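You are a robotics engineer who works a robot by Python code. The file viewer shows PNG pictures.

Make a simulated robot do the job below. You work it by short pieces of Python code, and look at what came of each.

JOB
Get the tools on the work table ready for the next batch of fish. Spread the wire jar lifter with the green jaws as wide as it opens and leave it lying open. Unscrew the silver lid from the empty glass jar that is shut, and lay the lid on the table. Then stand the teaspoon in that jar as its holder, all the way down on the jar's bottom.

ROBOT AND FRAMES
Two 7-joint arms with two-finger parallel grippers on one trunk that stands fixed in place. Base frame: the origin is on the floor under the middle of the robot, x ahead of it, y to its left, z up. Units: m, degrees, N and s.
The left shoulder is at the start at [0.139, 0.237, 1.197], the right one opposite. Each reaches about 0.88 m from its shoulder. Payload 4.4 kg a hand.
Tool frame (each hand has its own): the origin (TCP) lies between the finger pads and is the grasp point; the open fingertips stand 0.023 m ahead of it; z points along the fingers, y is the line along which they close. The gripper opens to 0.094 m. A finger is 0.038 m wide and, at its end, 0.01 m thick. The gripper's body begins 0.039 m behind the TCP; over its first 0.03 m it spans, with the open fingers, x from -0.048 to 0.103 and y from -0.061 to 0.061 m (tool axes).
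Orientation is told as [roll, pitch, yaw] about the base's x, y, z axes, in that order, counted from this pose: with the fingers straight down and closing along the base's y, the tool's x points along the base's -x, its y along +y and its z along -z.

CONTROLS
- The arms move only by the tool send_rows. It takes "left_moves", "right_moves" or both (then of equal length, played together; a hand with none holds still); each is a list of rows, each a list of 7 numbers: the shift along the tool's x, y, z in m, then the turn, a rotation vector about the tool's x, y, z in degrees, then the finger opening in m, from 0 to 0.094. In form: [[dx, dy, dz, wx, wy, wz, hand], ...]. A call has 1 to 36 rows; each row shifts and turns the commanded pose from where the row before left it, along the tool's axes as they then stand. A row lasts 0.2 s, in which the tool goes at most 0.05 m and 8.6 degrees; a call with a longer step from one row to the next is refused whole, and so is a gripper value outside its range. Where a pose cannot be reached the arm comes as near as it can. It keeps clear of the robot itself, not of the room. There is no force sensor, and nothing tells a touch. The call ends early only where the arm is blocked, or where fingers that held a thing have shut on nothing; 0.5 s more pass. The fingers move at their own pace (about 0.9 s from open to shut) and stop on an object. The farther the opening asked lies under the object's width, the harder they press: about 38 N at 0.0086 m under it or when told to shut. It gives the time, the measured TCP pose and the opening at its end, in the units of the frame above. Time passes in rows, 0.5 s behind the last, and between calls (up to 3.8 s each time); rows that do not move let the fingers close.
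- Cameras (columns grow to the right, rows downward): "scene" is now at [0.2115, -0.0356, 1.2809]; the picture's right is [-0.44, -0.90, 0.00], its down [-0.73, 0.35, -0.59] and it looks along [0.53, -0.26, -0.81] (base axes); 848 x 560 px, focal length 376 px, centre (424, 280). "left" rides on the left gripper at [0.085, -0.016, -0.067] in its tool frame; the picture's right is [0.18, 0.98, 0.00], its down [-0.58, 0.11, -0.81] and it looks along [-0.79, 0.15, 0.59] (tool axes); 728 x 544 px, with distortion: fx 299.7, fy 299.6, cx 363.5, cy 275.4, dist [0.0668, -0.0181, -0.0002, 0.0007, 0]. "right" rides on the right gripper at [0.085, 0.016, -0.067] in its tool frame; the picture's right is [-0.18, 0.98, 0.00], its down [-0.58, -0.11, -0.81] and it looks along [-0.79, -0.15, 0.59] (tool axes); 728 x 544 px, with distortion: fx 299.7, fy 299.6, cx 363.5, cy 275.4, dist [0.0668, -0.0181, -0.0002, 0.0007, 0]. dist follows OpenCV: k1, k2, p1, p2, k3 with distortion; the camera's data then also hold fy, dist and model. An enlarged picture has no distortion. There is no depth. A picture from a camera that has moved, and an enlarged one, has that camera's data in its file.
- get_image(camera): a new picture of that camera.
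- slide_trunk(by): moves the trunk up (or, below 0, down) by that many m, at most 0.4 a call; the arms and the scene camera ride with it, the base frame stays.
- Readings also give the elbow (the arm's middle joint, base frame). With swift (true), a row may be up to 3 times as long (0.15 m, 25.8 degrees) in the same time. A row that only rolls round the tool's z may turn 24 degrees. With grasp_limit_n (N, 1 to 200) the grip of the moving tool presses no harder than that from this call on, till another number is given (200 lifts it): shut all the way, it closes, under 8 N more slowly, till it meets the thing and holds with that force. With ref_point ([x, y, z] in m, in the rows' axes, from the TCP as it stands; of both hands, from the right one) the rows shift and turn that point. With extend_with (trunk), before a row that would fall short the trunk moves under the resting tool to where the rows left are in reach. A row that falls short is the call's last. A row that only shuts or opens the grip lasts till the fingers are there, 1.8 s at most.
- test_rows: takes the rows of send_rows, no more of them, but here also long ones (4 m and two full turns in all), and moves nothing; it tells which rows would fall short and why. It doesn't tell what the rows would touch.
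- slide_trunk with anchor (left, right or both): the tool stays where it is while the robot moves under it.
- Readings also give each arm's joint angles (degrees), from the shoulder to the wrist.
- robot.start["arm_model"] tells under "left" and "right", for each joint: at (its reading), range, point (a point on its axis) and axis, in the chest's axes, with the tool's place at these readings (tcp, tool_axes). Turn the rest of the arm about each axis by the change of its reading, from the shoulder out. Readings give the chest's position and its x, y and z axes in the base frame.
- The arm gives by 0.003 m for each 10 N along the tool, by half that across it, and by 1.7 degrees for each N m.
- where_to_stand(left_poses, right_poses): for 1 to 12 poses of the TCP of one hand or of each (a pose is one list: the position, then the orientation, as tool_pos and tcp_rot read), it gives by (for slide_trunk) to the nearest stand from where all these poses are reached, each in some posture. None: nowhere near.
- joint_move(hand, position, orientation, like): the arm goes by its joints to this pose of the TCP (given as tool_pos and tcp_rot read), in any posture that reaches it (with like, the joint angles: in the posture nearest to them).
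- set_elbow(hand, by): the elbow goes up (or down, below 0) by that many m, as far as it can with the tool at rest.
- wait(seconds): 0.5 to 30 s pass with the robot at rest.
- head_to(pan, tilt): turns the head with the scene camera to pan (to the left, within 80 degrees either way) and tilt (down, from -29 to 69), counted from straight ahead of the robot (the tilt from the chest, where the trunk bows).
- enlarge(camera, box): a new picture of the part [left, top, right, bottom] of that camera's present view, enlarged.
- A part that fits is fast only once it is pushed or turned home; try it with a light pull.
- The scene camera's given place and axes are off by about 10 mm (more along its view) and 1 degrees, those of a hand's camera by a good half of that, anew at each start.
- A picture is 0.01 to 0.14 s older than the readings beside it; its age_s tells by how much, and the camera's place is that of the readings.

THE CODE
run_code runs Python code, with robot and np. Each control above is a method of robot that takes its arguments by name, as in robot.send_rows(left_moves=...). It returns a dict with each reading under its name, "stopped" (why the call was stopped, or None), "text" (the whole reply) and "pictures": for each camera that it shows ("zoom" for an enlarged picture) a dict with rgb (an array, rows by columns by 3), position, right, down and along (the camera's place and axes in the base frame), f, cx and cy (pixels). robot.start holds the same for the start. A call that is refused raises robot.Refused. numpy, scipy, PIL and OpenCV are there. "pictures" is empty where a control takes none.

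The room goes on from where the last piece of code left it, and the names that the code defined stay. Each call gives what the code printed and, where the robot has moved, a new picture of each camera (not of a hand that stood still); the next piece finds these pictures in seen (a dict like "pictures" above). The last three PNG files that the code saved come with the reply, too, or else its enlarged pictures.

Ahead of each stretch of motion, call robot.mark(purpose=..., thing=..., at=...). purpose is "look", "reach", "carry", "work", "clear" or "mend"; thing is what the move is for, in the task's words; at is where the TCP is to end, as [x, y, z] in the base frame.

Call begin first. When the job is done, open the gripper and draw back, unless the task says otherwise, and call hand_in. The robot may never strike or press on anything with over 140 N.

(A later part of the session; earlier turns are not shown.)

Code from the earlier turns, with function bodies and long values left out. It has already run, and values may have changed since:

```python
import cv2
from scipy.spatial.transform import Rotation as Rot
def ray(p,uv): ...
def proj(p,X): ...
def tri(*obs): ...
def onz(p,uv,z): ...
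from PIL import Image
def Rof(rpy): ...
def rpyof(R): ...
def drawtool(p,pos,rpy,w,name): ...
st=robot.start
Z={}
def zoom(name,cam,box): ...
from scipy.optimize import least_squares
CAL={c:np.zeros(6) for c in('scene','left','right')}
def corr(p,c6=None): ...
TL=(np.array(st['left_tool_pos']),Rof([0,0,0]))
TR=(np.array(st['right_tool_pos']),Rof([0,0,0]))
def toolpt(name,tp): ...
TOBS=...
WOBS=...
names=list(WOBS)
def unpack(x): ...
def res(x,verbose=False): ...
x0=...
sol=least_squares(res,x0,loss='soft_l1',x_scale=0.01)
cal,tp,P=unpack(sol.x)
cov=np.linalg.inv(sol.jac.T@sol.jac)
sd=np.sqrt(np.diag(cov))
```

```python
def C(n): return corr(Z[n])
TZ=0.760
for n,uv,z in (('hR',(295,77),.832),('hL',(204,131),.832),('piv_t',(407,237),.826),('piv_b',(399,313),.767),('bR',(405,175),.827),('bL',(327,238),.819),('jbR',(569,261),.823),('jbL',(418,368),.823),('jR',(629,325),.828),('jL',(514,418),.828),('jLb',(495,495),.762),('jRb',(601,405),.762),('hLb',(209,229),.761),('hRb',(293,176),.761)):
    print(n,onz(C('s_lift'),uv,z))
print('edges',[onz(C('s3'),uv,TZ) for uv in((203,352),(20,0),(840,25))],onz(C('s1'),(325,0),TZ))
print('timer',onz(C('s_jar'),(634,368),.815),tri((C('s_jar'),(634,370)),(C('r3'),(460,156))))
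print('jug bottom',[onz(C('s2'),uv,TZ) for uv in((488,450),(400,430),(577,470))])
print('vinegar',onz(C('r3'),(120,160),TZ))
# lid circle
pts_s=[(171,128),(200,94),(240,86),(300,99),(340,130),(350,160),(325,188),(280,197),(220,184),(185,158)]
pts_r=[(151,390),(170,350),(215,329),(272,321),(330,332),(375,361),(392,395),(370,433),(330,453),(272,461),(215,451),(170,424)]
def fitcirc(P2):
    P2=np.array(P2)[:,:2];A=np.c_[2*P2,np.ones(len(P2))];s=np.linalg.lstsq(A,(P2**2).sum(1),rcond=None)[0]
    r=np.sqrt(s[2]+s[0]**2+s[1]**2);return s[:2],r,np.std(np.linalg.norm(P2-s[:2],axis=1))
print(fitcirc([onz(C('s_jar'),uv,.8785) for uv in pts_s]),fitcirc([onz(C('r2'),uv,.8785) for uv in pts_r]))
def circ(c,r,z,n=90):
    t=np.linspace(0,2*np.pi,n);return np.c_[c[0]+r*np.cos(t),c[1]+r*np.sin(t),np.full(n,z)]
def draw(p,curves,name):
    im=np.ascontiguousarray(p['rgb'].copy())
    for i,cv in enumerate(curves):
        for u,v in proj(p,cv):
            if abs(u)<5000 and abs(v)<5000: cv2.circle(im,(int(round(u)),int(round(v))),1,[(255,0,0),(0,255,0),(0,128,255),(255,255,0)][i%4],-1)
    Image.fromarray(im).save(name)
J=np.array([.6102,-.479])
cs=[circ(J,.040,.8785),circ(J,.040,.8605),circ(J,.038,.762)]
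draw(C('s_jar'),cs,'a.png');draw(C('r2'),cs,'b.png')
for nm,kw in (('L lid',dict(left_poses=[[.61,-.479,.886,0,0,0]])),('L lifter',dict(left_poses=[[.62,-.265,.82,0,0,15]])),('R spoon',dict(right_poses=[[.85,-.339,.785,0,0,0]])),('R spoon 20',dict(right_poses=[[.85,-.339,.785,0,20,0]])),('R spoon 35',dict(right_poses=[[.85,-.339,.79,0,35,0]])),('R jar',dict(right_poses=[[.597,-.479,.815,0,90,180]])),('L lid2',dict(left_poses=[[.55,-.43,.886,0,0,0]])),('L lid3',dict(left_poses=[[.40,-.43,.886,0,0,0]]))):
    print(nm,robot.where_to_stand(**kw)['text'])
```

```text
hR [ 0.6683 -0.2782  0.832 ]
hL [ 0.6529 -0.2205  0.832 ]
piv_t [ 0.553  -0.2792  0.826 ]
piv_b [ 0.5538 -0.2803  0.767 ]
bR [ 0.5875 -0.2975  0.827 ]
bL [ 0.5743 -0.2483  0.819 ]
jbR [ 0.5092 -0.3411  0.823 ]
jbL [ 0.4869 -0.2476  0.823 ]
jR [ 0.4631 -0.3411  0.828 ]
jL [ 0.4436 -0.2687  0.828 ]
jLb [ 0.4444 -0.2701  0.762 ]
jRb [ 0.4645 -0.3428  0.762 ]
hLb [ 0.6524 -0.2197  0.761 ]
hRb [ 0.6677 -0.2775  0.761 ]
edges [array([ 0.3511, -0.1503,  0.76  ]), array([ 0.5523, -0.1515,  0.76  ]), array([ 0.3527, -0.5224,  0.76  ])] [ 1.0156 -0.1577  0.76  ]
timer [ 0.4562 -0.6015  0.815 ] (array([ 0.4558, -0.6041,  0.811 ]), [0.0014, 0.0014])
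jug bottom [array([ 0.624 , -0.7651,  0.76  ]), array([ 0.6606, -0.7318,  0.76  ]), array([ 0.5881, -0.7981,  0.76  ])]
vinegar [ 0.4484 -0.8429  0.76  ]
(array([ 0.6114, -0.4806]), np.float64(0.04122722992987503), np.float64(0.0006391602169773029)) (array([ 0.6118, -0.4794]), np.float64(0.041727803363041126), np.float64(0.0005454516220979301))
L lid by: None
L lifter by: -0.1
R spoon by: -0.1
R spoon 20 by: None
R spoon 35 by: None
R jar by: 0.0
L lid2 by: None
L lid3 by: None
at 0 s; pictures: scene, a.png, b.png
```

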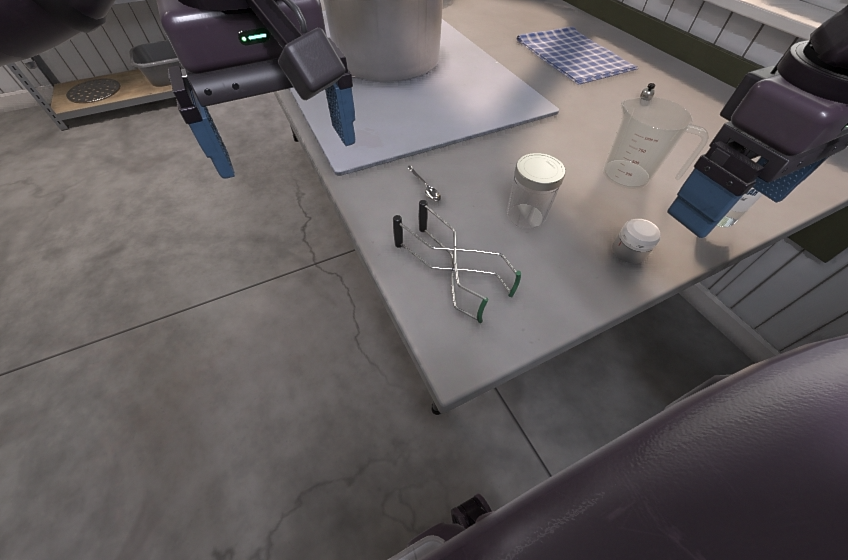

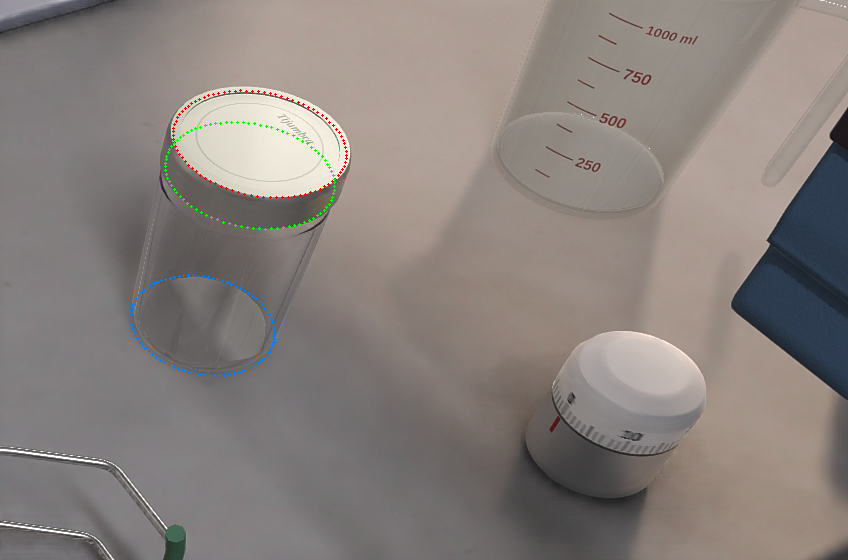

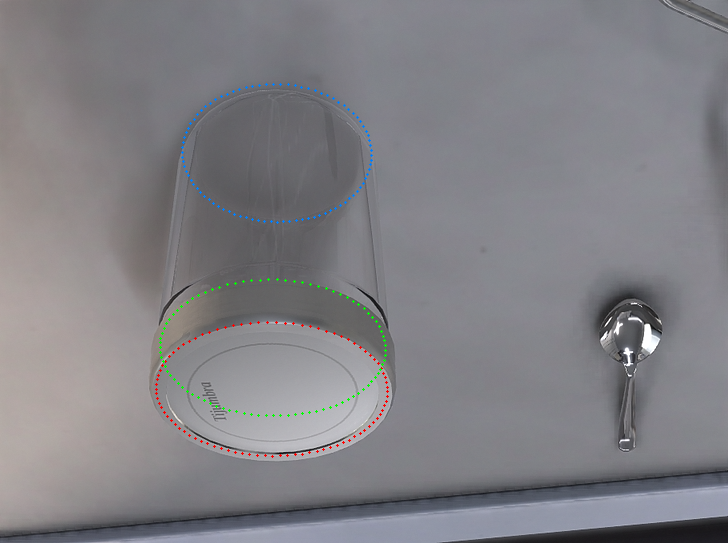

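```python
def Rside(az,tilt=0,camup=True):
    # fingers point to azimuth az, tilted down by tilt
    a=np.radians(az);t=np.radians(tilt)
    z=np.array([np.cos(a)*np.cos(t),np.sin(a)*np.cos(t),-np.sin(t)])
    x=np.array([np.cos(a)*np.sin(t),np.sin(a)*np.sin(t),np.cos(t)])*(1 if camup else -1)
    return np.stack([x,np.cross(z,x),z],1)
import warnings;warnings.filterwarnings('ignore')
def pose(p,R): return [float(v) for v in list(p)+list(rpyof(R))]
def wts(hand,*prs): return robot.where_to_stand(**{hand+'_poses':[pose(p,R) for p,R in prs]})['text']
print(rpyof(Rside(-60)),np.abs(Rof(rpyof(Rside(-60)))-Rside(-60)).max())
for az in(-30,-45,-60,-75,-90):
    R=Rside(az);print('L side at jar',az,wts('left',(np.array([.611,-.48,.815])-.014*R[:,2],R)))
for xy in((.40,-.22),(.40,-.3),(.42,-.38),(.42,-.44),(.5,-.44),(.55,-.42)):
    for az in(-45,-70,-90):
        R=Rside(az);print('L side',xy,az,wts('left',(np.array([*xy,.815])-.014*R[:,2],R)))
for p in((.40,-.22,.886),(.40,-.3,.886),(.45,-.35,.886),(.5,-.3,1.0),(.5,-.35,1.0),(.55,-.3,1.0)):
    print('L top',p,wts('left',(p,Rof([0,0,0]))))
```

```text
[-120.   90.    0.] 1.3877787807814457e-16
L side at jar -30 by: None
L side at jar -45 by: None
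L side at jar -60 by: None
L side at jar -75 by: None
L side at jar -90 by: None
L side (0.4, -0.22) -45 by: 0.0
L side (0.4, -0.22) -70 by: 0.0
L side (0.4, -0.22) -90 by: 0.0
L side (0.4, -0.3) -45 by: 0.0
L side (0.4, -0.3) -70 by: 0.0
L side (0.4, -0.3) -90 by: -0.1
L side (0.42, -0.38) -45 by: None
L side (0.42, -0.38) -70 by: -0.1
L side (0.42, -0.38) -90 by: -0.1
L side (0.42, -0.44) -45 by: None
L side (0.42, -0.44) -70 by: None
L side (0.42, -0.44) -90 by: -0.1
L side (0.5, -0.44) -45 by: None
L side (0.5, -0.44) -70 by: None
L side (0.5, -0.44) -90 by: -0.1
L side (0.55, -0.42) -45 by: None
L side (0.55, -0.42) -70 by: -0.1
L side (0.55, -0.42) -90 by: -0.1
L top (0.4, -0.22, 0.886) by: 0.0
L top (0.4, -0.3, 0.886) by: None
L top (0.45, -0.35, 0.886) by: None
L top (0.5, -0.3, 1.0) by: None
L top (0.5, -0.35, 1.0) by: None
L top (0.55, -0.3, 1.0) by: None
at 0 s; pictures: scene
```

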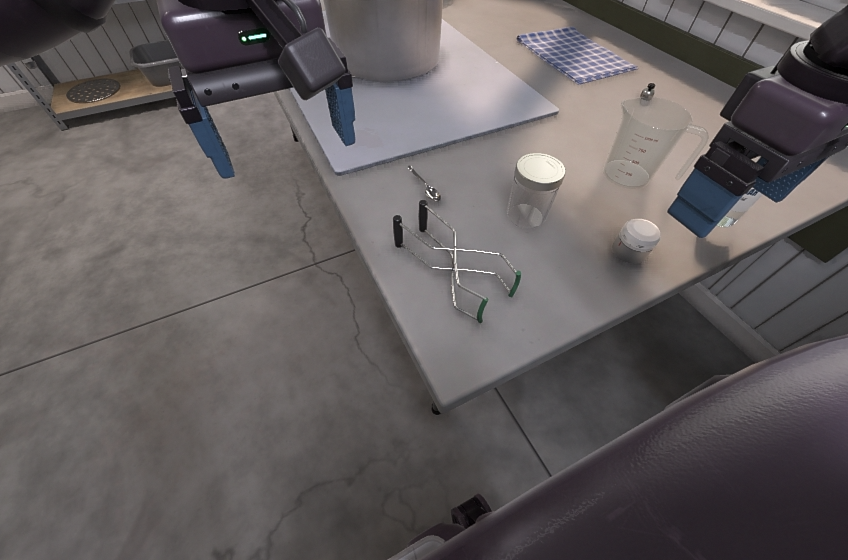

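```python
from scipy.spatial.transform import Slerp
from scipy.interpolate import PchipInterpolator
AM=robot.start['arm_model']
def fk(hand,q,rd,full=False):
    m=AM[hand];R=np.eye(3);t=np.zeros(3);pts=[];axs=[]
    for i in range(7):
        p=np.array(m['point'][i]);a=np.array(m['axis'][i]);a=a/np.linalg.norm(a)
        pts.append(R@p+t);axs.append(R@a)
        Ri=Rot.from_rotvec(a*np.radians(q[i]-m['at'][i])).as_matrix()
        t=R@(p-Ri@p)+t;R=R@Ri
    Cp=np.array(rd['chest position']);CR=np.array(rd['chest axes']).T
    P_=Cp+CR@(R@np.array(m['tcp'])+t);Rt=CR@R@np.array(m['tool_axes']).T
    if full: return P_,Rt,[Cp+CR@p for p in pts],[CR@a for a in axs]
    return P_,Rt
print(fk('left',st['left_joint angles'],st),fk('right',st['right_joint angles'],st))
LAST=dict(st)
def cur(hand,rd=None):
    rd=rd or LAST
    return np.array(rd[hand+'_tool_pos']),Rof(rd[hand+'_tcp_rot'])
def rows_from(p0,R0_,seq):
    rows=[];p=np.array(p0);R=R0_
    for p1,R1,w in seq:
        rows.append([float(v) for v in list(R.T@(np.array(p1)-p))+list(np.degrees(Rot.from_matrix(R.T@R1).as_rotvec()))+[w]])
        p=np.array(p1);R=R1
    return rows
p,R=cur('left')
r=robot.test_rows(left_moves=rows_from(p,R,[([.627,-.259,.92],Rof([0,0,16]),.012),([.627,-.259,.825],Rof([0,0,16]),.012)]))
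print({k:v for k,v in r.items() if k!='pictures'})
for y in(-.2,-.23,-.26,-.29,-.32):
    print(y,[(x,wts('left',((x,y,.787),Rof([0,0,0])))[4:]) for x in(.4,.45,.55,.62,.68,.72,.76)])
```

```text
(array([ 0.5257, -0.0697,  1.1125]), array([[-1.    , -0.0006,  0.0005],
       [-0.0006,  1.    ,  0.0003],
       [-0.0005,  0.0002, -1.    ]])) (array([ 0.3224, -0.4201,  1.072 ]), array([[-0.9999,  0.0009,  0.0003],
       [ 0.0008,  1.    , -0.0004],
       [-0.0003, -0.0004, -0.9999]]))
{'stopped': None, 'text': "left hand would fall short: row 1, 2 (row 1: the arm would meet the robot's body; short by 0.012 m and 1.0 degrees; the last pose is in reach with the trunk moved by -0.1 m; with extend_with the robot looks for a place from which the rows are in reach)", 'left hand would fall short': "row 1, 2 (row 1: the arm would meet the robot's body; short by 0.012 m and 1.0 degrees; the last pose is in reach with the trunk moved by -0.1 m; with extend_with the robot looks for a place from which the rows are in reach)"}
-0.2 [(0.4, '0.0'), (0.45, '-0.1'), (0.55, '-0.1'), (0.62, '-0.1'), (0.68, '-0.1'), (0.72, '-0.1'), (0.76, 'None')]
-0.23 [(0.4, '-0.1'), (0.45, '-0.1'), (0.55, '-0.1'), (0.62, '-0.1'), (0.68, '-0.1'), (0.72, 'None'), (0.76, 'None')]
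-0.26 [(0.4, '-0.1'), (0.45, '-0.1'), (0.55, '-0.1'), (0.62, '-0.1'), (0.68, 'None'), (0.72, 'None'), (0.76, 'None')]
-0.29 [(0.4, 'None'), (0.45, '-0.1'), (0.55, 'None'), (0.62, 'None'), (0.68, 'None'), (0.72, 'None'), (0.76, 'None')]
-0.32 [(0.4, 'None'), (0.45, 'None'), (0.55, 'None'), (0.62, 'None'), (0.68, 'None'), (0.72, 'None'), (0.76, 'None')]
at 0 s; pictures: scene
```

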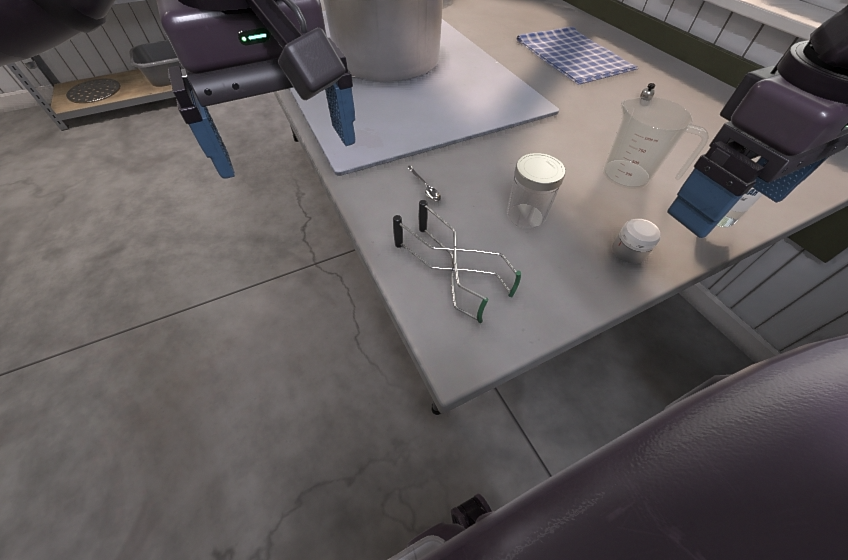

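```python
def onplane_tool(p,uv,T,ax,val):
    o,d=ray(p,uv);o=T[1].T@(o-T[0]);d=T[1].T@d
    return o+d*(val-o[ax])/d[ax]
for uv in((292,510),(245,515),(228,495),(201,438),(189,436),(150,375),(120,315),(108,312),(83,255),(66,195),(45,103)):
    print(uv,onplane_tool(C('sa'),uv,TL,0,.0185))
for uv in((175,248),(113,120)): print('rail',onplane_tool(C('sa'),uv,TL,0,.026))
for uv in((555,225),(705,115),(455,75),(490,10),(660,0)):
    print('cam',uv,[onplane_tool(C('sa'),uv,TL,0,x) for x in(.08,.095,.11)])
for uv in((722,108),(748,74),(776,66),(790,46),(800,72),(848,100),(822,25),(848,5)):
    print('R',uv,[onplane_tool(C('S'),uv,TR,1,y) for y in(0,.03,.05)])
zoom('t1','scene',[130,0,390,130]);zoom('t2','scene',[660,0,848,200])
for jp in((.52,-.2,.93),(.55,-.18,.93)):
  for az in(0,30,60):
    Rr=Rside(az);pr=np.array(jp)-.014*Rr[:,2]
    print(jp,az,robot.where_to_stand(right_poses=[pose(pr,Rr)]*4,left_poses=[pose(np.array(jp)+[0,0,.071],Rof([0,0,y])) for y in(0,90,180,270)])['text'])
```

```text
(292, 510) [0.0185 0.0479 0.0234]
(245, 515) [0.0185 0.057  0.0216]
(228, 495) [0.0185 0.0582 0.016 ]
(201, 438) [0.0185 0.0578 0.002 ]
(189, 436) [0.0185 0.0597 0.0009]
(150, 375) [ 0.0185  0.0608 -0.0133]
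(120, 315) [ 0.0185  0.0605 -0.0259]
(108, 312) [ 0.0185  0.0622 -0.0269]
(83, 255) [ 0.0185  0.0613 -0.0378]
(66, 195) [ 0.0185  0.0591 -0.0483]
(45, 103) [ 0.0185  0.0553 -0.063 ]
rail [ 0.026   0.0459 -0.0392]
rail [ 0.026   0.046  -0.0615]
cam (555, 225) [array([ 0.08  , -0.0129, -0.056 ]), array([ 0.095 , -0.0105, -0.0637]), array([ 0.11  , -0.0081, -0.0714])]
cam (705, 115) [array([ 0.08  , -0.0405, -0.0678]), array([ 0.095 , -0.0363, -0.0748]), array([ 0.11  , -0.0321, -0.0817])]
cam (455, 75) [array([ 0.08  , -0.004 , -0.0805]), array([ 0.095 , -0.0021, -0.0866]), array([ 0.11  , -0.0003, -0.0927])]
cam (490, 10) [array([ 0.08  , -0.0112, -0.0879]), array([ 0.095 , -0.0089, -0.0936]), array([ 0.11  , -0.0066, -0.0992])]
cam (660, 0) [array([ 0.08  , -0.0362, -0.0852]), array([ 0.095 , -0.0323, -0.0911]), array([ 0.11  , -0.0284, -0.0969])]
R (722, 108) [array([-0.0547,  0.    , -0.045 ]), array([-0.0416,  0.03  , -0.0586]), array([-0.0328,  0.05  , -0.0677])]
R (748, 74) [array([-0.0526,  0.    , -0.0744]), array([-0.0396,  0.03  , -0.0856]), array([-0.031 ,  0.05  , -0.0931])]
R (776, 66) [array([-0.0383,  0.    , -0.0862]), array([-0.0265,  0.03  , -0.0965]), array([-0.0186,  0.05  , -0.1034])]
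R (790, 46) [array([-0.0386,  0.    , -0.0999]), array([-0.0268,  0.03  , -0.1091]), array([-0.0189,  0.05  , -0.1152])]
R (800, 72) [array([-0.0218,  0.    , -0.0886]), array([-0.0113,  0.03  , -0.0987]), array([-0.0043,  0.05  , -0.1055])]
R (848, 100) [array([ 0.0148,  0.    , -0.0852]), array([ 0.0223,  0.03  , -0.0956]), array([ 0.0274,  0.05  , -0.1025])]
R (822, 25) [array([-0.0295,  0.    , -0.1162]), array([-0.0183,  0.03  , -0.1241]), array([-0.0109,  0.05  , -0.1294])]
R (848, 5) [array([-0.024 ,  0.    , -0.1293]), array([-0.0133,  0.03  , -0.1361]), array([-0.0062,  0.05  , -0.1407])]
(0.52, -0.2, 0.93) 0 by: 0.0
(0.52, -0.2, 0.93) 30 by: 0.0
(0.52, -0.2, 0.93) 60 by: 0.0
(0.55, -0.18, 0.93) 0 by: 0.0
(0.55, -0.18, 0.93) 30 by: 0.0
(0.55, -0.18, 0.93) 60 by: -0.1
at 0 s; pictures: scene, 095_zoom.png, 096_zoom.png
```

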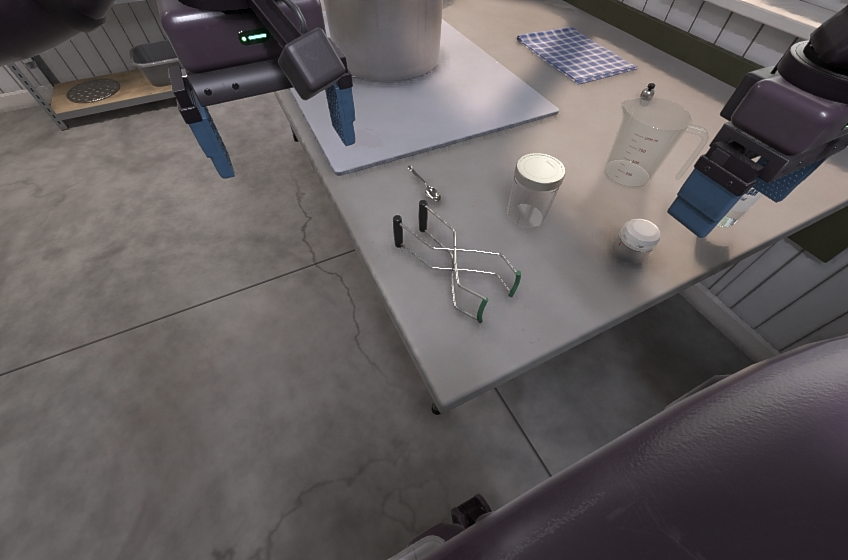

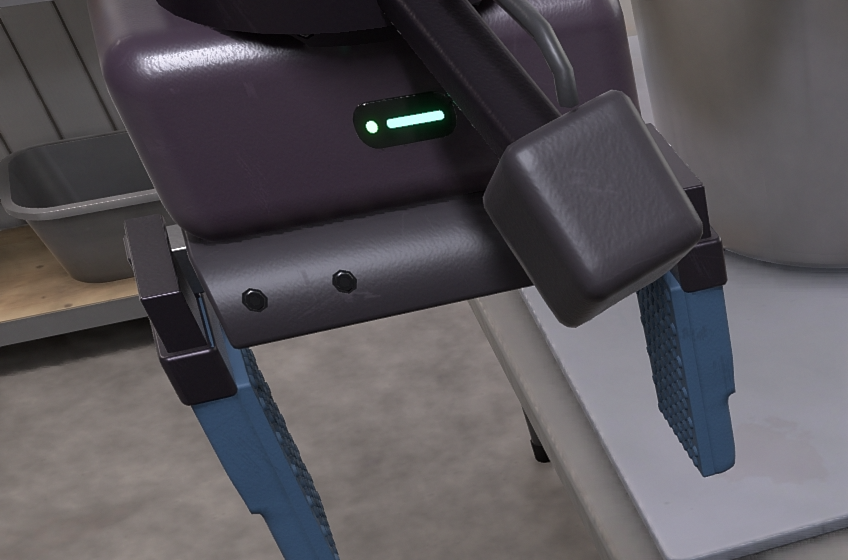

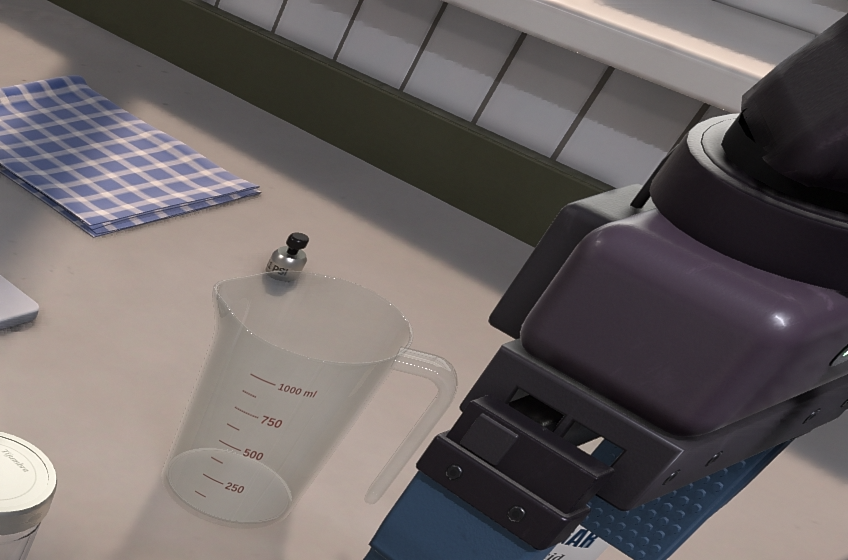

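```python
from scipy.interpolate import CubicSpline
CMD={'left':(np.array(st['left_tool_pos']),Rof([0,0,0]),.094),'right':(np.array(st['right_tool_pos']),Rof([0,0,0]),.094)}
def bez(pts):
    pts=np.array(pts,float)
    def f(s):
        q=pts.copy()
        while len(q)>1: q=q[:-1]*(1-s)+q[1:]*s
        return q[0]
    return f
def ramp(s,a,b): return float(np.clip((s-a)/(b-a),0,1))
def sm(s,a=0,b=1):
    t=ramp(s,a,b);return t*t*(3-2*t)
def slerp(Ra,Rb):
    v=Rot.from_matrix(Ra.T@Rb).as_rotvec();return lambda s:Ra@Rot.from_rotvec(v*s).as_matrix()
def ang(Ra,Rb): return np.degrees(Rot.from_matrix(Ra.T@Rb).magnitude())
def timed(fs,v=.035,w=8.2,acc=3,n=None):
    # fs: list of functions s->(p,R,width); common smooth timing
    ss=np.linspace(0,1,301);cost=np.zeros(300)+1e-6
    for f in fs:
        q=[f(s) for s in ss]
        cost=np.maximum(cost,[max(np.linalg.norm(b[0]-a[0])/v,ang(a[1],b[1])/w) for a,b in zip(q,q[1:])])
    cum=np.r_[0,np.cumsum(cost)];T=cum[-1]
    k=n or max(2,int(np.ceil(T)))
    while True:
        i=np.arange(k);vel=np.minimum(1,np.minimum(i+1,k-i)/(acc+.0))
        if vel.sum()>=T: break
        k+=1
    u=np.cumsum(vel)/vel.sum()*T
    return [[f(s) for s in np.interp(u,cum,ss)] for f in fs]
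def mk(seqs):
    return {h+'_moves':rows_from(CMD[h][0],CMD[h][1],s) for h,s in seqs.items()}
def test(**seqs):
    t=robot.test_rows(**mk(seqs))['text'];print('test',{h:len(s) for h,s in seqs.items()},t);return t
def show(r):
    for k in r:
        if k not in('pictures','text'): LAST[k]=r[k]
    print('stopped',r['stopped'],'t',r.get('time_s'))
    for h in('left','right'):
        p,R=cur(h);print(h,p,LAST[h+'_tcp_rot'],'w',LAST[h+'_width'],'err mm',np.round((p-CMD[h][0])*1000,1),'deg',np.round(np.degrees(Rot.from_matrix(R@CMD[h][1].T).as_rotvec()),1),'q',LAST[h+'_joint angles'],'elbow',LAST[h+'_elbow'])
    ex=[l for l in r['text'].split('\n') if not l.startswith(('left_','right_','time_s','chest axes'))];print(ex)
def go(opts={},**seqs):
    r=robot.send_rows(**mk(seqs),**opts)
    for h,s in seqs.items(): CMD[h]=(np.array(s[-1][0],float),s[-1][1],s[-1][2])
    show(r);return r
PIV=np.array([.5534,-.2797]);AX=np.radians(15.6);ax=np.array([np.cos(AX),np.sin(AX)])
tgt=np.r_[PIV+.078*ax,.878]
p0=CMD['right'][0];B=bez([p0,p0*.4+tgt*.6+[0,0,.06],tgt+[0,0,.08],tgt])
seq,=timed([lambda s:(B(s),Rof([0,0,(15.6-180)*ramp(s,0,.92)]),.094*(1-ramp(s,.2,.6)))])
t=test(right=seq)
if 'fall short' not in t or 'no ' in t.lower():
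    robot.mark(purpose='reach',thing='wire jar lifter',at=[float(tgt[0]),float(tgt[1]),.813])
    r=go(dict(grasp_limit_n=12),right=seq)
```

```text
test {'right': 23} right hand would fall short: row 17, 18, 19, 20, 21, 22, 23 (row 17: joint 1, 2 at its end (1 is at the shoulder); short by 0.011 m and 5.0 degrees; another posture of the arm reaches the last pose; with extend_with the robot looks for a place from which the rows are in reach)
at 0 s; pictures: scene
```

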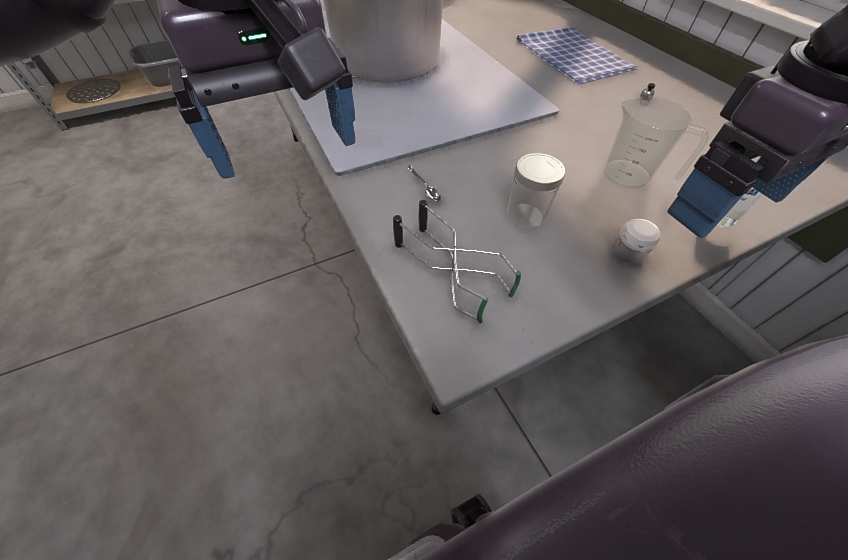

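```python
def jac(hand,q,rd):
    P_,R,pts,axs=fk(hand,q,rd,True)
    return P_,R,np.array([np.r_[np.cross(a,P_-p),a] for p,a in zip(pts,axs)]).T,pts
def ik(hand,p,R,q0,rd=None,it=60,elz=None):
    rd=rd or LAST;q=np.array(q0,float);rg=np.array(AM[hand]['range'])
    def f(q):
        P_,Rt,pts,_=fk(hand,q,rd,True)
        r=np.r_[(P_-p)*100,Rot.from_matrix(Rt@R.T).as_rotvec()*20,(q-q0)*2e-4]
        return r if elz is None else np.r_[r,(pts[3][2]-elz)*5]
    s=least_squares(f,np.clip(q,rg[:,0]+.1,rg[:,1]-.1),bounds=(rg[:,0],rg[:,1]))
    return s.x,np.linalg.norm(s.fun[:6]),fk(hand,s.x,rd,True)[2][3]
def follow(hand,seq,q,rd=None,every=3):
    rd=rd or LAST;q=np.array(q,float)
    for i,(p,R,w) in enumerate(seq):
        for _ in range(10):
            P_,Rt,Jm,pts=jac(hand,q,rd);e=np.r_[p-P_,Rot.from_matrix(R@Rt.T).as_rotvec()]
            q+=np.degrees(Jm.T@np.linalg.solve(Jm@Jm.T+1e-5*np.eye(6),e))*.6
        if i%every==0 or i==len(seq)-1: print(i,np.round(q),pts[3])
    return q
q=follow('right',seq,st['right_joint angles'])
for ez in(1.2,1.1,1.0,.95):
    print(ez,ik('right',tgt,seq[-1][1],np.array([40,40,50,90,-80,80,50.]),elz=ez))
for nm,pts in (('a',[p0,tgt+[0,0,.06],tgt]),('b',[p0,p0+[.1,0,-.12],tgt+[0,0,.06],tgt]),('c',[p0,p0+[0,.1,-.1],tgt+[0,0,.06],tgt])):
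  for a in(0,.3):
    B=bez(pts)
    s_,=timed([lambda s:(B(s),Rof([0,0,(15.6-180)*ramp(s,a,.92)]),.094*(1-ramp(s,.2,.6)))]);print(nm,a);test(right=s_)
```

```text
0 [ -25.   81.   51.  143.  -82.  101. -136.] [ 0.0554 -0.6157  1.164 ]
3 [ -21.   99.   35.  138.  -82.   83. -109.] [ 0.1358 -0.6122  1.2485]
6 [-27. 124.  29. 129. -76.  60. -84.] [ 0.2305 -0.5519  1.3558]
9 [-36. 139.  32. 120. -68.  49. -62.] [ 0.3031 -0.4907  1.3829]
12 [-42. 150.  33. 111. -61.  43. -42.] [ 0.3538 -0.4413  1.3799]
15 [-47. 158.  33. 103. -54.  39. -22.] [ 0.39   -0.3996  1.3667]
18 [-51. 165.  31.  96. -47.  36.  -3.] [ 0.4157 -0.3643  1.3494]
21 [-54. 170.  29.  92. -40.  33.  12.] [ 0.4339 -0.3381  1.3285]
22 [-56. 171.  29.  91. -40.  32.  12.] [ 0.438  -0.3358  1.3198]
1.2 (array([ 90.3037,  65.7621, -95.6371,  99.7934, -91.364 ,  62.5607,  37.9448]), np.float64(1.5071577783300644e-05), array([ 0.4209, -0.4865,  1.1999]))
1.1 (array([  66.8797,   62.2592,  -61.9053,   99.5119, -104.056 ,   81.2783,   35.2801]), np.float64(1.0613515297837652e-05), array([ 0.3898, -0.5036,  1.0999]))
1.0 (array([  50.868 ,   50.3054,  -34.9108,   98.851 , -118.5701,   99.1368,   28.3156]), np.float64(8.889480872111257e-06), array([ 0.3616, -0.4771,  1.    ]))
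0.95 (array([  45.5799,   41.2905,  -22.7153,   98.5573, -128.6716,  108.3283,   22.0099]), np.float64(9.8606564723788e-06), array([ 0.3486, -0.4432,  0.95  ]))
a 0
test {'right': 23} right hand would fall short: row 16, 17, 18, 19, 20, 21, 22, 23 (row 16: joint 1, 2 at its end (1 is at the shoulder); short by 0.014 m and 7.0 degrees; another posture of the arm reaches the last pose; with extend_with the robot looks for a place from which the rows are in reach)
a 0.3
test {'right': 28} right hand would fall short: row 18, 19, 20, 21, 22, 23, 24, 25, 26, 28 (row 18: joint 1, 2 at its end (1 is at the shoulder); short by 0.01 m and 7.0 degrees; another posture of the arm reaches the last pose; with extend_with the robot looks for a place from which the rows are in reach)
b 0
test {'right': 23} right hand would fall short: row 17, 18, 19, 20, 21, 22, 23 (row 17: joint 1, 2 at its end (1 is at the shoulder); short by 0.003 m and 1.0 degrees; another posture of the arm reaches the last pose; with extend_with the robot looks for a place from which the rows are in reach)
b 0.3
test {'right': 27} right hand would fall short: row 19, 20, 21, 22, 23, 24, 25, 26, 27 (row 19: joint 1, 2 at its end (1 is at the shoulder); short by 0.006 m and 3.0 degrees; another posture of the arm reaches the last pose; with extend_with the robot looks for a place from which the rows are in reach)
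c 0
test {'right': 23} right hand would fall short: row 3, 18, 19, 20, 21, 22, 23 (row 3: joint 1, 4 at its end (1 is at the shoulder); short by 0.019 m and 8.0 degrees; another posture of the arm reaches the last pose; with extend_with the robot looks for a place from which the rows are in reach)
c 0.3
test {'right': 27} right hand would fall short: row 2, 20, 21, 22, 23, 24, 25, 26, 27 (row 2: joint 1, 4 at its end (1 is at the shoulder); short by 0.012 m and 0.0 degrees; another posture of the arm reaches the last pose; with extend_with the robot looks for a place from which the rows are in reach)
at 0 s; pictures: scene
```

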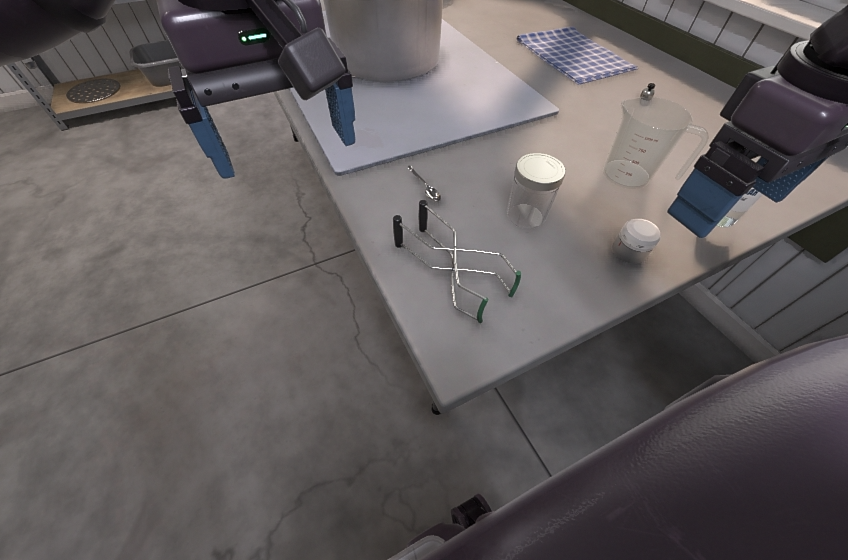

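```python
tgt=np.r_[PIV+.078*ax,.89];Rl=Rof([0,0,15.6-180])
q1,e,el=ik('right',tgt,Rl,np.array([60,58,-50,99,-109,88,33.]),elz=1.07);print(q1,e,el)
q0=np.array(st['right_joint angles'])
for s in np.linspace(0,1,11):
    P_,R,pts,_=fk('right',q0+(q1-q0)*s,st,True)
    print(round(s,1),P_,np.round(rpyof(R)),'cam',P_+R@[.1,.016,-.07],'elbow',pts[3])
```

```text
[  60.9935   59.4591  -51.1212  100.0362 -107.8068   88.6083   33.7104] 1.7162392829268615e-07 [ 0.3805 -0.501   1.07  ]
0.0 [ 0.3224 -0.4201  1.072 ] [-0. -0. -0.] cam [ 0.2224 -0.4039  1.142 ] elbow [ 0.0453 -0.6137  1.1554]
0.1 [ 0.3517 -0.4227  1.052 ] [  4.   1. -20.] cam [ 0.2617 -0.3796  1.1241] elbow [ 0.0644 -0.6133  1.1261]
0.2 [ 0.3827 -0.4202  1.0299] [  7.   4. -38.] cam [ 0.3124 -0.3563  1.1081] elbow [ 0.0889 -0.6107  1.0991]
0.3 [ 0.4152 -0.4118  1.0066] [  7.   9. -56.] cam [ 0.3711 -0.3351  1.0922] elbow [ 0.1183 -0.6058  1.0757]
0.4 [ 0.4485 -0.3973  0.9834] [  5.  13. -73.] cam [ 0.434  -0.3158  1.0745] elbow [ 0.1519 -0.5982  1.0567]
0.5 [ 0.4816 -0.3775  0.9612] [  0.  14. -90.] cam [ 0.4971 -0.2979  1.0538] elbow [ 0.1886 -0.5881  1.043 ]
0.6 [ 0.5137 -0.3535  0.9409] [  -5.   13. -106.] cam [ 0.557  -0.2811  1.0305] elbow [ 0.2275 -0.5753  1.0353]
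0.7 [ 0.5443 -0.3273  0.923 ] [  -8.   10. -121.] cam [ 0.6113 -0.2662  1.0063] elbow [ 0.2674 -0.5599  1.0341]
0.8 [ 0.5733 -0.3011  0.9081] [  -8.    5. -136.] cam [ 0.6582 -0.2545  0.984 ] elbow [ 0.307  -0.5422  1.0395]
0.9 [ 0.601  -0.2775  0.8968] [  -5.    1. -150.] cam [ 0.6974 -0.2478  0.9674] elbow [ 0.3451 -0.5225  1.0515]
1.0 [ 0.6285 -0.2587  0.89  ] [  -0.    0. -164.] cam [ 0.7291 -0.2472  0.96  ] elbow [ 0.3805 -0.501   1.07  ]
at 0 s; pictures: none, as the robot has not moved
```

```python
def jmove(hand,p,R,like):
    r=robot.joint_move(hand=hand,position=[float(v) for v in p],orientation=[float(v) for v in rpyof(R)],like=[float(v) for v in like])
    CMD[hand]=(np.array(p,float),R,CMD[hand][2]);show(r);return r
def mark(pu,th,at): robot.mark(purpose=pu,thing=th,at=[round(float(v),4) for v in at])
tgt=np.r_[PIV+.078*ax,.92]
mark('reach','wire jar lifter',[tgt[0],tgt[1],.813])
r=jmove('right',tgt,Rl,ik('right',tgt,Rl,q1,elz=1.09)[0])
```

```text
stopped None t 5.1
left [ 0.5248 -0.0696  1.112 ] [-0.1, -0.1, 0.0] w 0.0942 err mm [ 0.   0.  -0.1] deg [-0.1 -0.1 -0. ] q [101.4, 31.0, -62.0, 102.8, -86.6, 100.5, -86.7] elbow [0.5135, 0.273, 1.2096]
right [ 0.6283 -0.2582  0.9203] [-0.1, 0.0, -164.3] w 0.094 err mm [-0.2  0.5  0.3] deg [0.1 0.  0.1] q [63.8, 61.2, -51.4, 101.4, -104.7, 90.2, 34.7] elbow [0.3855, -0.5056, 1.089]
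['trunk travel left (down, up): [-0.191, 0.198]', 'chest position: [0.0935, 0.0006, 1.183]', 'head pan, tilt: [-25.8, 54.2]']
at 5 s; pictures: scene, right
```

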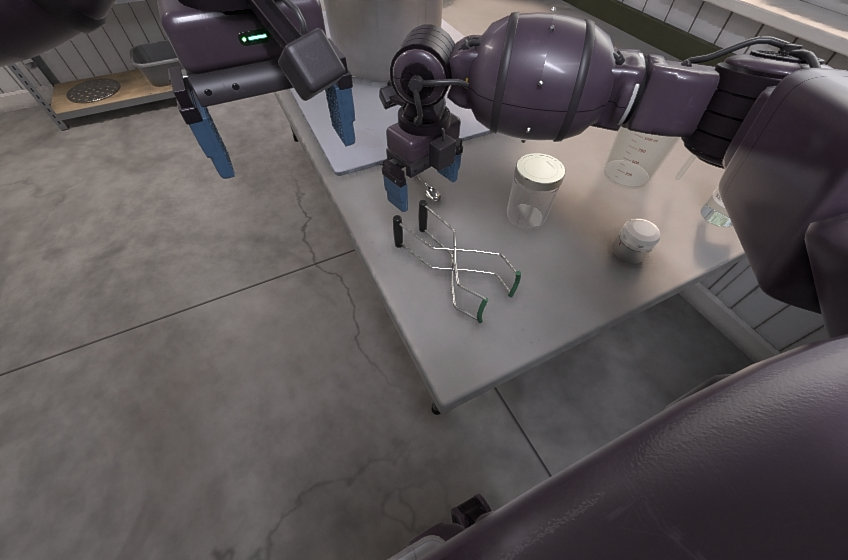

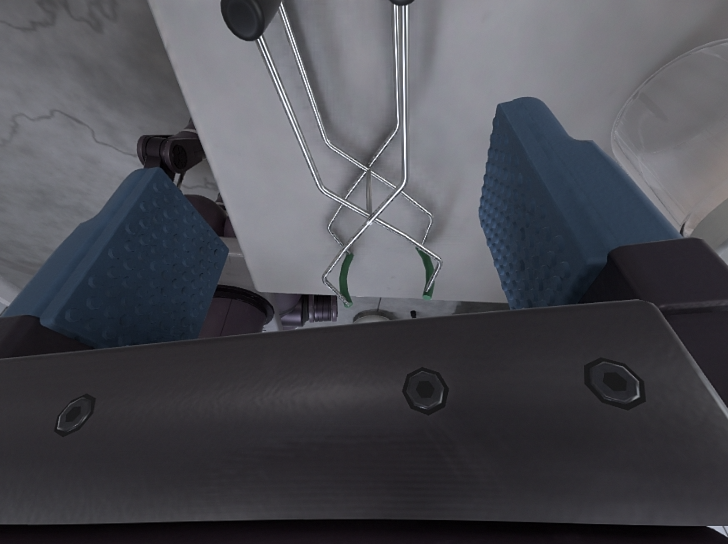

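```python
def keep(name,cam):
    Z[name]=dict(seen[cam]);Z[name]['cam']=cam;return Z[name]
def snap(name,cam):
    Z[name]=robot.get_image(camera=cam)['pictures'][cam];Z[name]['cam']=cam;return Z[name]
keep('R1','right');keep('S1','scene')
zoom('r6','right',[270,110,490,320])
zoom('s4','scene',[370,10,640,220])
for n,uv,o in (('hL_top',(241,15),WOBS['hL_top']),('bL_t',(322,189),WOBS['bL_t']),('bR_t',(404,185),WOBS['bR_t']),('bL_b',(326,142),WOBS['bL_b']),('bR_b',(397,128),WOBS['bR_b']),('piv_t',(370,222),[('s_lift',(407,234))]),('piv_b',(368,169),[('s_lift',(398,315))])):
    print(n,tri((C('R1'),uv),*[(C(z),u) for z,u in o]),P.get(n))
```

```text
hL_top (array([ 0.6541, -0.2219,  0.8299]), [0.0008, 0.0009, 0.0002]) [ 0.6527 -0.2209  0.8319]
bL_t (array([ 0.5734, -0.2479,  0.8204]), [0.0011, 0.0003, 0.001]) [ 0.575  -0.2484  0.8178]
bR_t (array([ 0.5858, -0.2965,  0.8284]), [0.0007, 0.0004, 0.0009]) [ 0.585  -0.2952  0.8293]
bL_b (array([ 0.5733, -0.2479,  0.7685]), [0.0001, 0.0001, 0.0002]) [ 0.5728 -0.2477  0.7694]
bR_b (array([ 0.5859, -0.2967,  0.7653]), [0.0006, 0.0003, 0.0004, 0.0006]) [ 0.5862 -0.2964  0.7651]
piv_t (array([ 0.554 , -0.2802,  0.8268]), [0.0005, 0.0005]) None
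piv_b (array([ 0.5532, -0.2798,  0.7665]), [0.0003, 0.0003]) None
at 5 s; pictures: 115_zoom.png, 116_zoom.png
```

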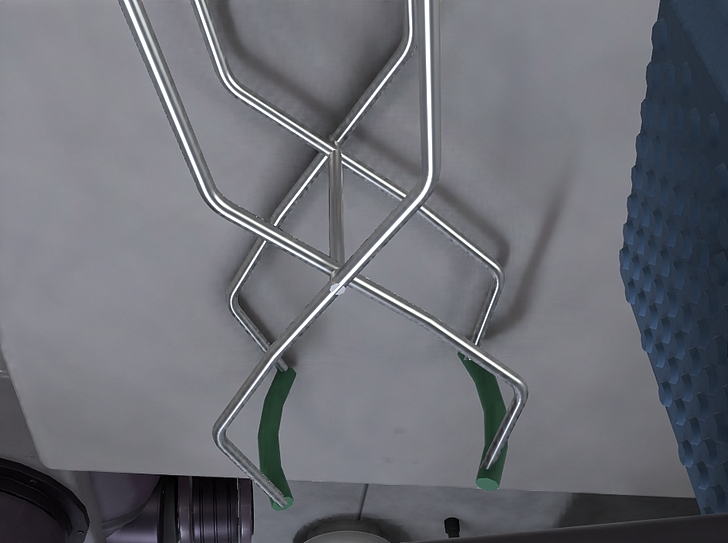

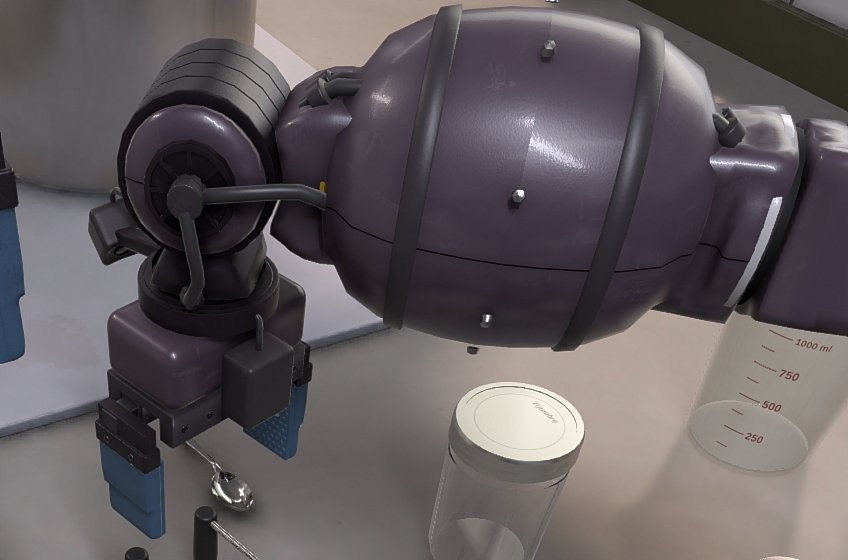

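```python
p0=CMD['right'][0];p1=np.r_[p0[:2],.813]
zs=[.917,.912,.905,.897,.888,.878,.867,.855,.843,.831,.821,.815,.813]
seq=[(np.r_[p0[:2],z],Rl,.006) for z in zs]
mark('reach','wire jar lifter',p1)
r=go(dict(grasp_limit_n=15),right=seq)
if not r['stopped'] and np.linalg.norm(cur('right')[0]-p1)<.002:
    mark('work','spread the wire jar lifter',p1)
    r=go(right=[(p1,Rl,w) for w in(.016,.024,.030,.036,.042,.048)])
    zoom('s5','scene',[370,170,560,340])
```

```text
stopped None t 8.1
left [ 0.5247 -0.0695  1.1121] [-0.1, -0.1, 0.0] w 0.0942 err mm [-0.1  0.1  0. ] deg [-0.1 -0.1 -0. ] q [101.4, 31.0, -62.0, 102.8, -86.6, 100.5, -86.7] elbow [0.5135, 0.273, 1.2096]
right [ 0.6291 -0.2582  0.8119] [0.0, 0.0, -164.3] w 0.0423 err mm [ 0.6  0.5 -1.1] deg [0.  0.  0.1] q [58.0, 55.5, -56.0, 93.7, -112.5, 81.3, 31.6] elbow [0.3777, -0.4881, 1.0412]
["right joints allow a turn about the tool's z of: [170.0, -210.0]", 'trunk travel left (down, up): [-0.191, 0.198]', 'chest position: [0.0934, 0.0007, 1.183]', 'head pan, tilt: [-25.8, 54.2]']
stopped None t 10.1
left [ 0.5248 -0.0696  1.1121] [-0.1, -0.1, 0.0] w 0.0942 err mm [0. 0. 0.] deg [-0.1 -0.1 -0. ] q [101.4, 31.0, -62.0, 102.8, -86.6, 100.5, -86.7] elbow [0.5135, 0.273, 1.2096]
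right [ 0.6292 -0.2581  0.812 ] [0.0, 0.0, -164.2] w 0.0482 err mm [ 0.7  0.6 -1. ] deg [0.  0.  0.2] q [58.0, 55.5, -56.0, 93.8, -112.6, 81.3, 31.7] elbow [0.3777, -0.4881, 1.0412]
["right joints allow a turn about the tool's z of: [170.0, -210.0]", 'trunk travel left (down, up): [-0.191, 0.198]', 'chest position: [0.0935, 0.0006, 1.183]', 'head pan, tilt: [-25.8, 54.2]']
at 10 s; pictures: scene, right, 119_zoom.png
```

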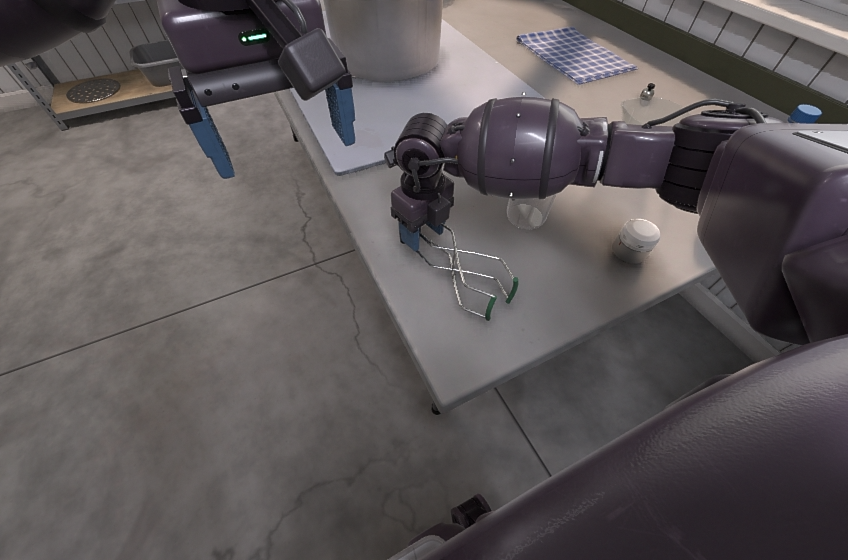

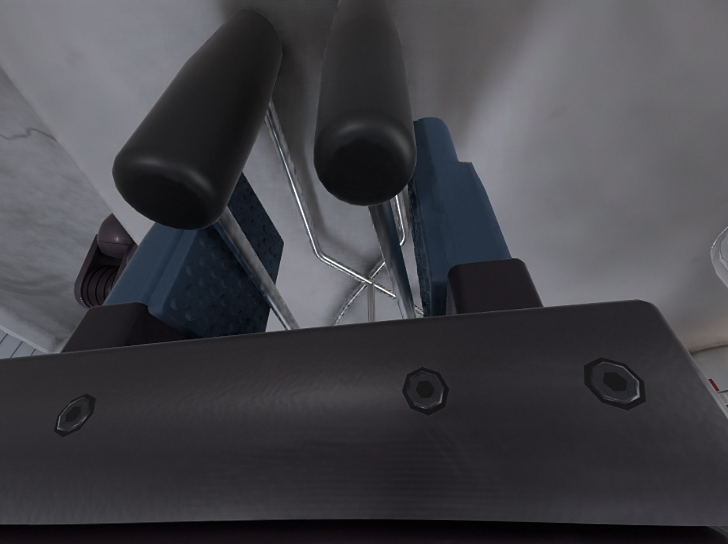

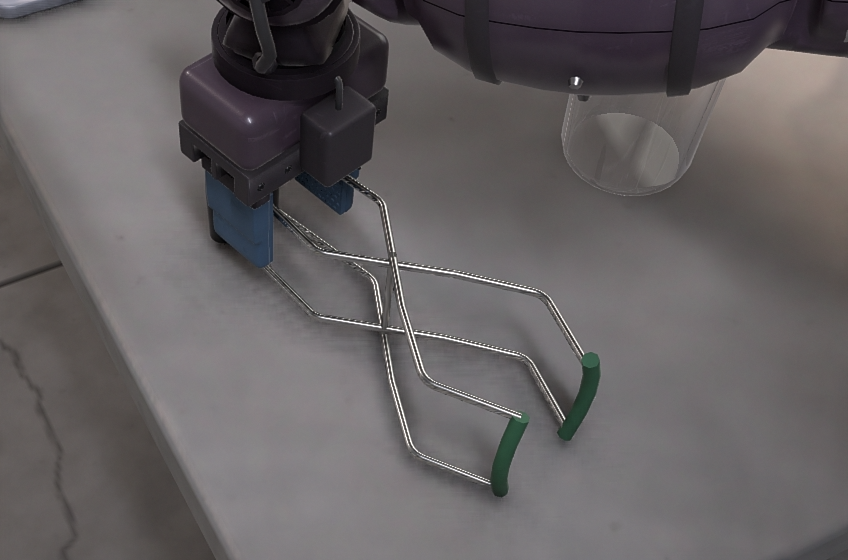

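```python
keep('R2','right');keep('S2','scene')
def lifter_state(zn,piv_t,piv_b,jL,jR):
    pv=(onz(C(zn),piv_t,.8275)+onz(C(zn),piv_b,.7665))[:2]/2
    a=onz(C(zn),jL,.828)[:2];b=onz(C(zn),jR,.828)[:2]
    aL=np.degrees(np.arctan2(*(pv-a)[::-1]));aR=np.degrees(np.arctan2(*(pv-b)[::-1]))
    print('pivot',pv,'jaws',a,b,'gap',np.linalg.norm(a-b),'radii',np.linalg.norm(a-pv),np.linalg.norm(b-pv),'angle',aR-aL,'axis',(aL+aR)/2)
    return pv
lifter_state('s_lift',(407,234),(398,315),(514,418),(629,325))
pv=lifter_state('s5',(393,255),(385,330),(521,418),(591,359))
T=cur('right')
hL=onz(C('R2'),(166,189),.831);hR=onz(C('R2'),(364,162),.831)
bL=onz(C('s5'),(322,249),.820);bR=onz(C('s5'),(383,201),.828)
bLb=tri((C('s5'),(315,316)),(C('R2'),(318,255)));bRb=tri((C('s5'),(376,280)),(C('R2'),(405,241)))
for n,X in(('hL',hL),('hR',hR),('bL',bL),('bR',bR),('bLb',bLb[0]),('bRb',bRb[0]),('pv',np.r_[pv,.8])): print(n,X,T[1].T@(X-T[0]))
```

```text
pivot [ 0.5534 -0.2794] jaws [ 0.4436 -0.2687] [ 0.4631 -0.3411] gap 0.07490260401905956 radii 0.11028498154270625 0.1093363401460355 angle 39.879188216072436 axis 14.386353676917047
pivot [ 0.5523 -0.28  ] jaws [ 0.4416 -0.283 ] [ 0.4552 -0.3305] gap 0.0493584729102512 radii 0.11068869026642822 0.1094414273657813 angle 25.906514866402585 axis 14.481731992360986
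hL [ 0.6628 -0.2381  0.831 ] [ 0.0378 -0.0101 -0.019 ]
hR [ 0.6701 -0.2669  0.831 ] [ 0.0369  0.0196 -0.019 ]
bL [ 0.577  -0.2532  0.82  ] [-0.0489 -0.019  -0.008 ]
bR [ 0.5862 -0.293   0.828 ] [-0.0509  0.0218 -0.016 ]
bLb [ 0.5762 -0.2513  0.7682] [-0.0492 -0.021   0.0438]
bRb [ 0.5865 -0.2947  0.7648] [-0.051   0.0236  0.0472]
pv [ 0.5523 -0.28    0.8   ] [-0.08    0.0002  0.012 ]
at 10 s; pictures: none, as the robot has not moved
```

```python
p0=CMD['right'][0]
pin=p0+Rl@np.array([-.008,.0028,0])
mark('mend','wire jar lifter: fingers between its handles',np.r_[pin[:2],.814])
seq=[(np.r_[p0[:2]+(pin-p0)[:2]*k,z],Rl,.048) for k,z in((.2,.821),(.4,.836),(.7,.852),(1,.864))]+[(np.r_[pin[:2],.864],Rl,0.)]
r=go(dict(grasp_limit_n=200),right=seq)
snap('R3','right')
```

```text
stopped None t 12.2
left [ 0.5248 -0.0696  1.1121] [-0.1, -0.1, 0.0] w 0.0942 err mm [0. 0. 0.] deg [-0.1 -0.1 -0. ] q [101.4, 31.0, -62.0, 102.8, -86.6, 100.5, -86.7] elbow [0.5135, 0.273, 1.2096]
right [ 0.6225 -0.2643  0.8628] [0.0, 0.0, -164.2] w 0.0 err mm [ 0.9 -0.7 -1.2] deg [0.  0.  0.2] q [59.7, 59.6, -53.7, 99.3, -109.0, 85.2, 33.3] elbow [0.3755, -0.5066, 1.0648]
["right joints allow a turn about the tool's z of: [160.0, -210.0]", 'trunk travel left (down, up): [-0.191, 0.198]', 'chest position: [0.0935, 0.0006, 1.183]', 'head pan, tilt: [-25.8, 54.2]']
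at 12 s; pictures: scene, right
```

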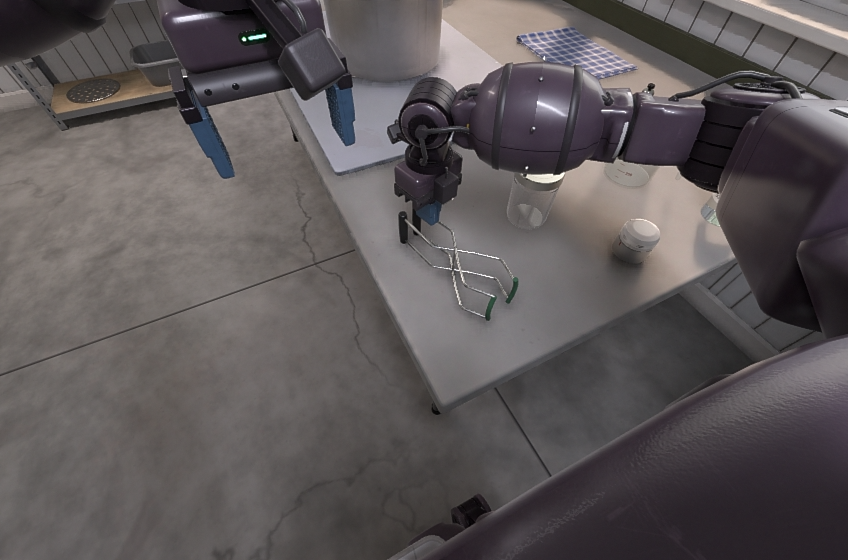

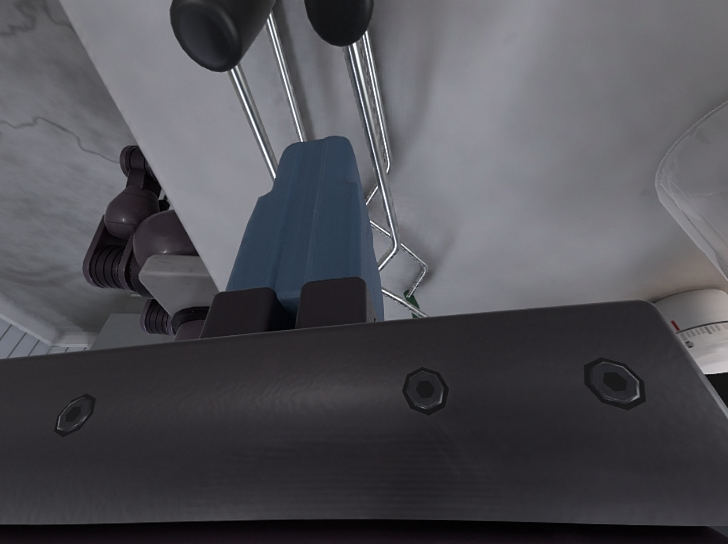

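```python
T=cur('right')
for n,uv,z in(('L',(236,72),.820),('L',(275,172),.820),('R',(351,48),.828),('R',(382,185),.828),('Rb',(397,245),.828)):
    print(n,T[1].T@(onz(C('R3'),uv,z)-T[0]))
for uv in((274,188),(357,180),(259,197),(361,184),(226,291),(366,279)): print(onplane_tool(C('R3'),uv,T,0,.0185))
```

```text
L [ 0.032  -0.0189  0.0428]
L [ 0.0005 -0.0219  0.0428]
R [0.0338 0.0146 0.0348]
R [-0.0066  0.0167  0.0348]
Rb [-0.0388  0.0188  0.0348]
[ 0.0185 -0.0075  0.0065]
[0.0185 0.0132 0.0043]
[ 0.0185 -0.0109  0.0039]
[0.0185 0.0141 0.0025]
[ 0.0185 -0.0116 -0.0232]
[ 0.0185  0.015  -0.0243]
at 12 s; pictures: none, as the robot has not moved
```

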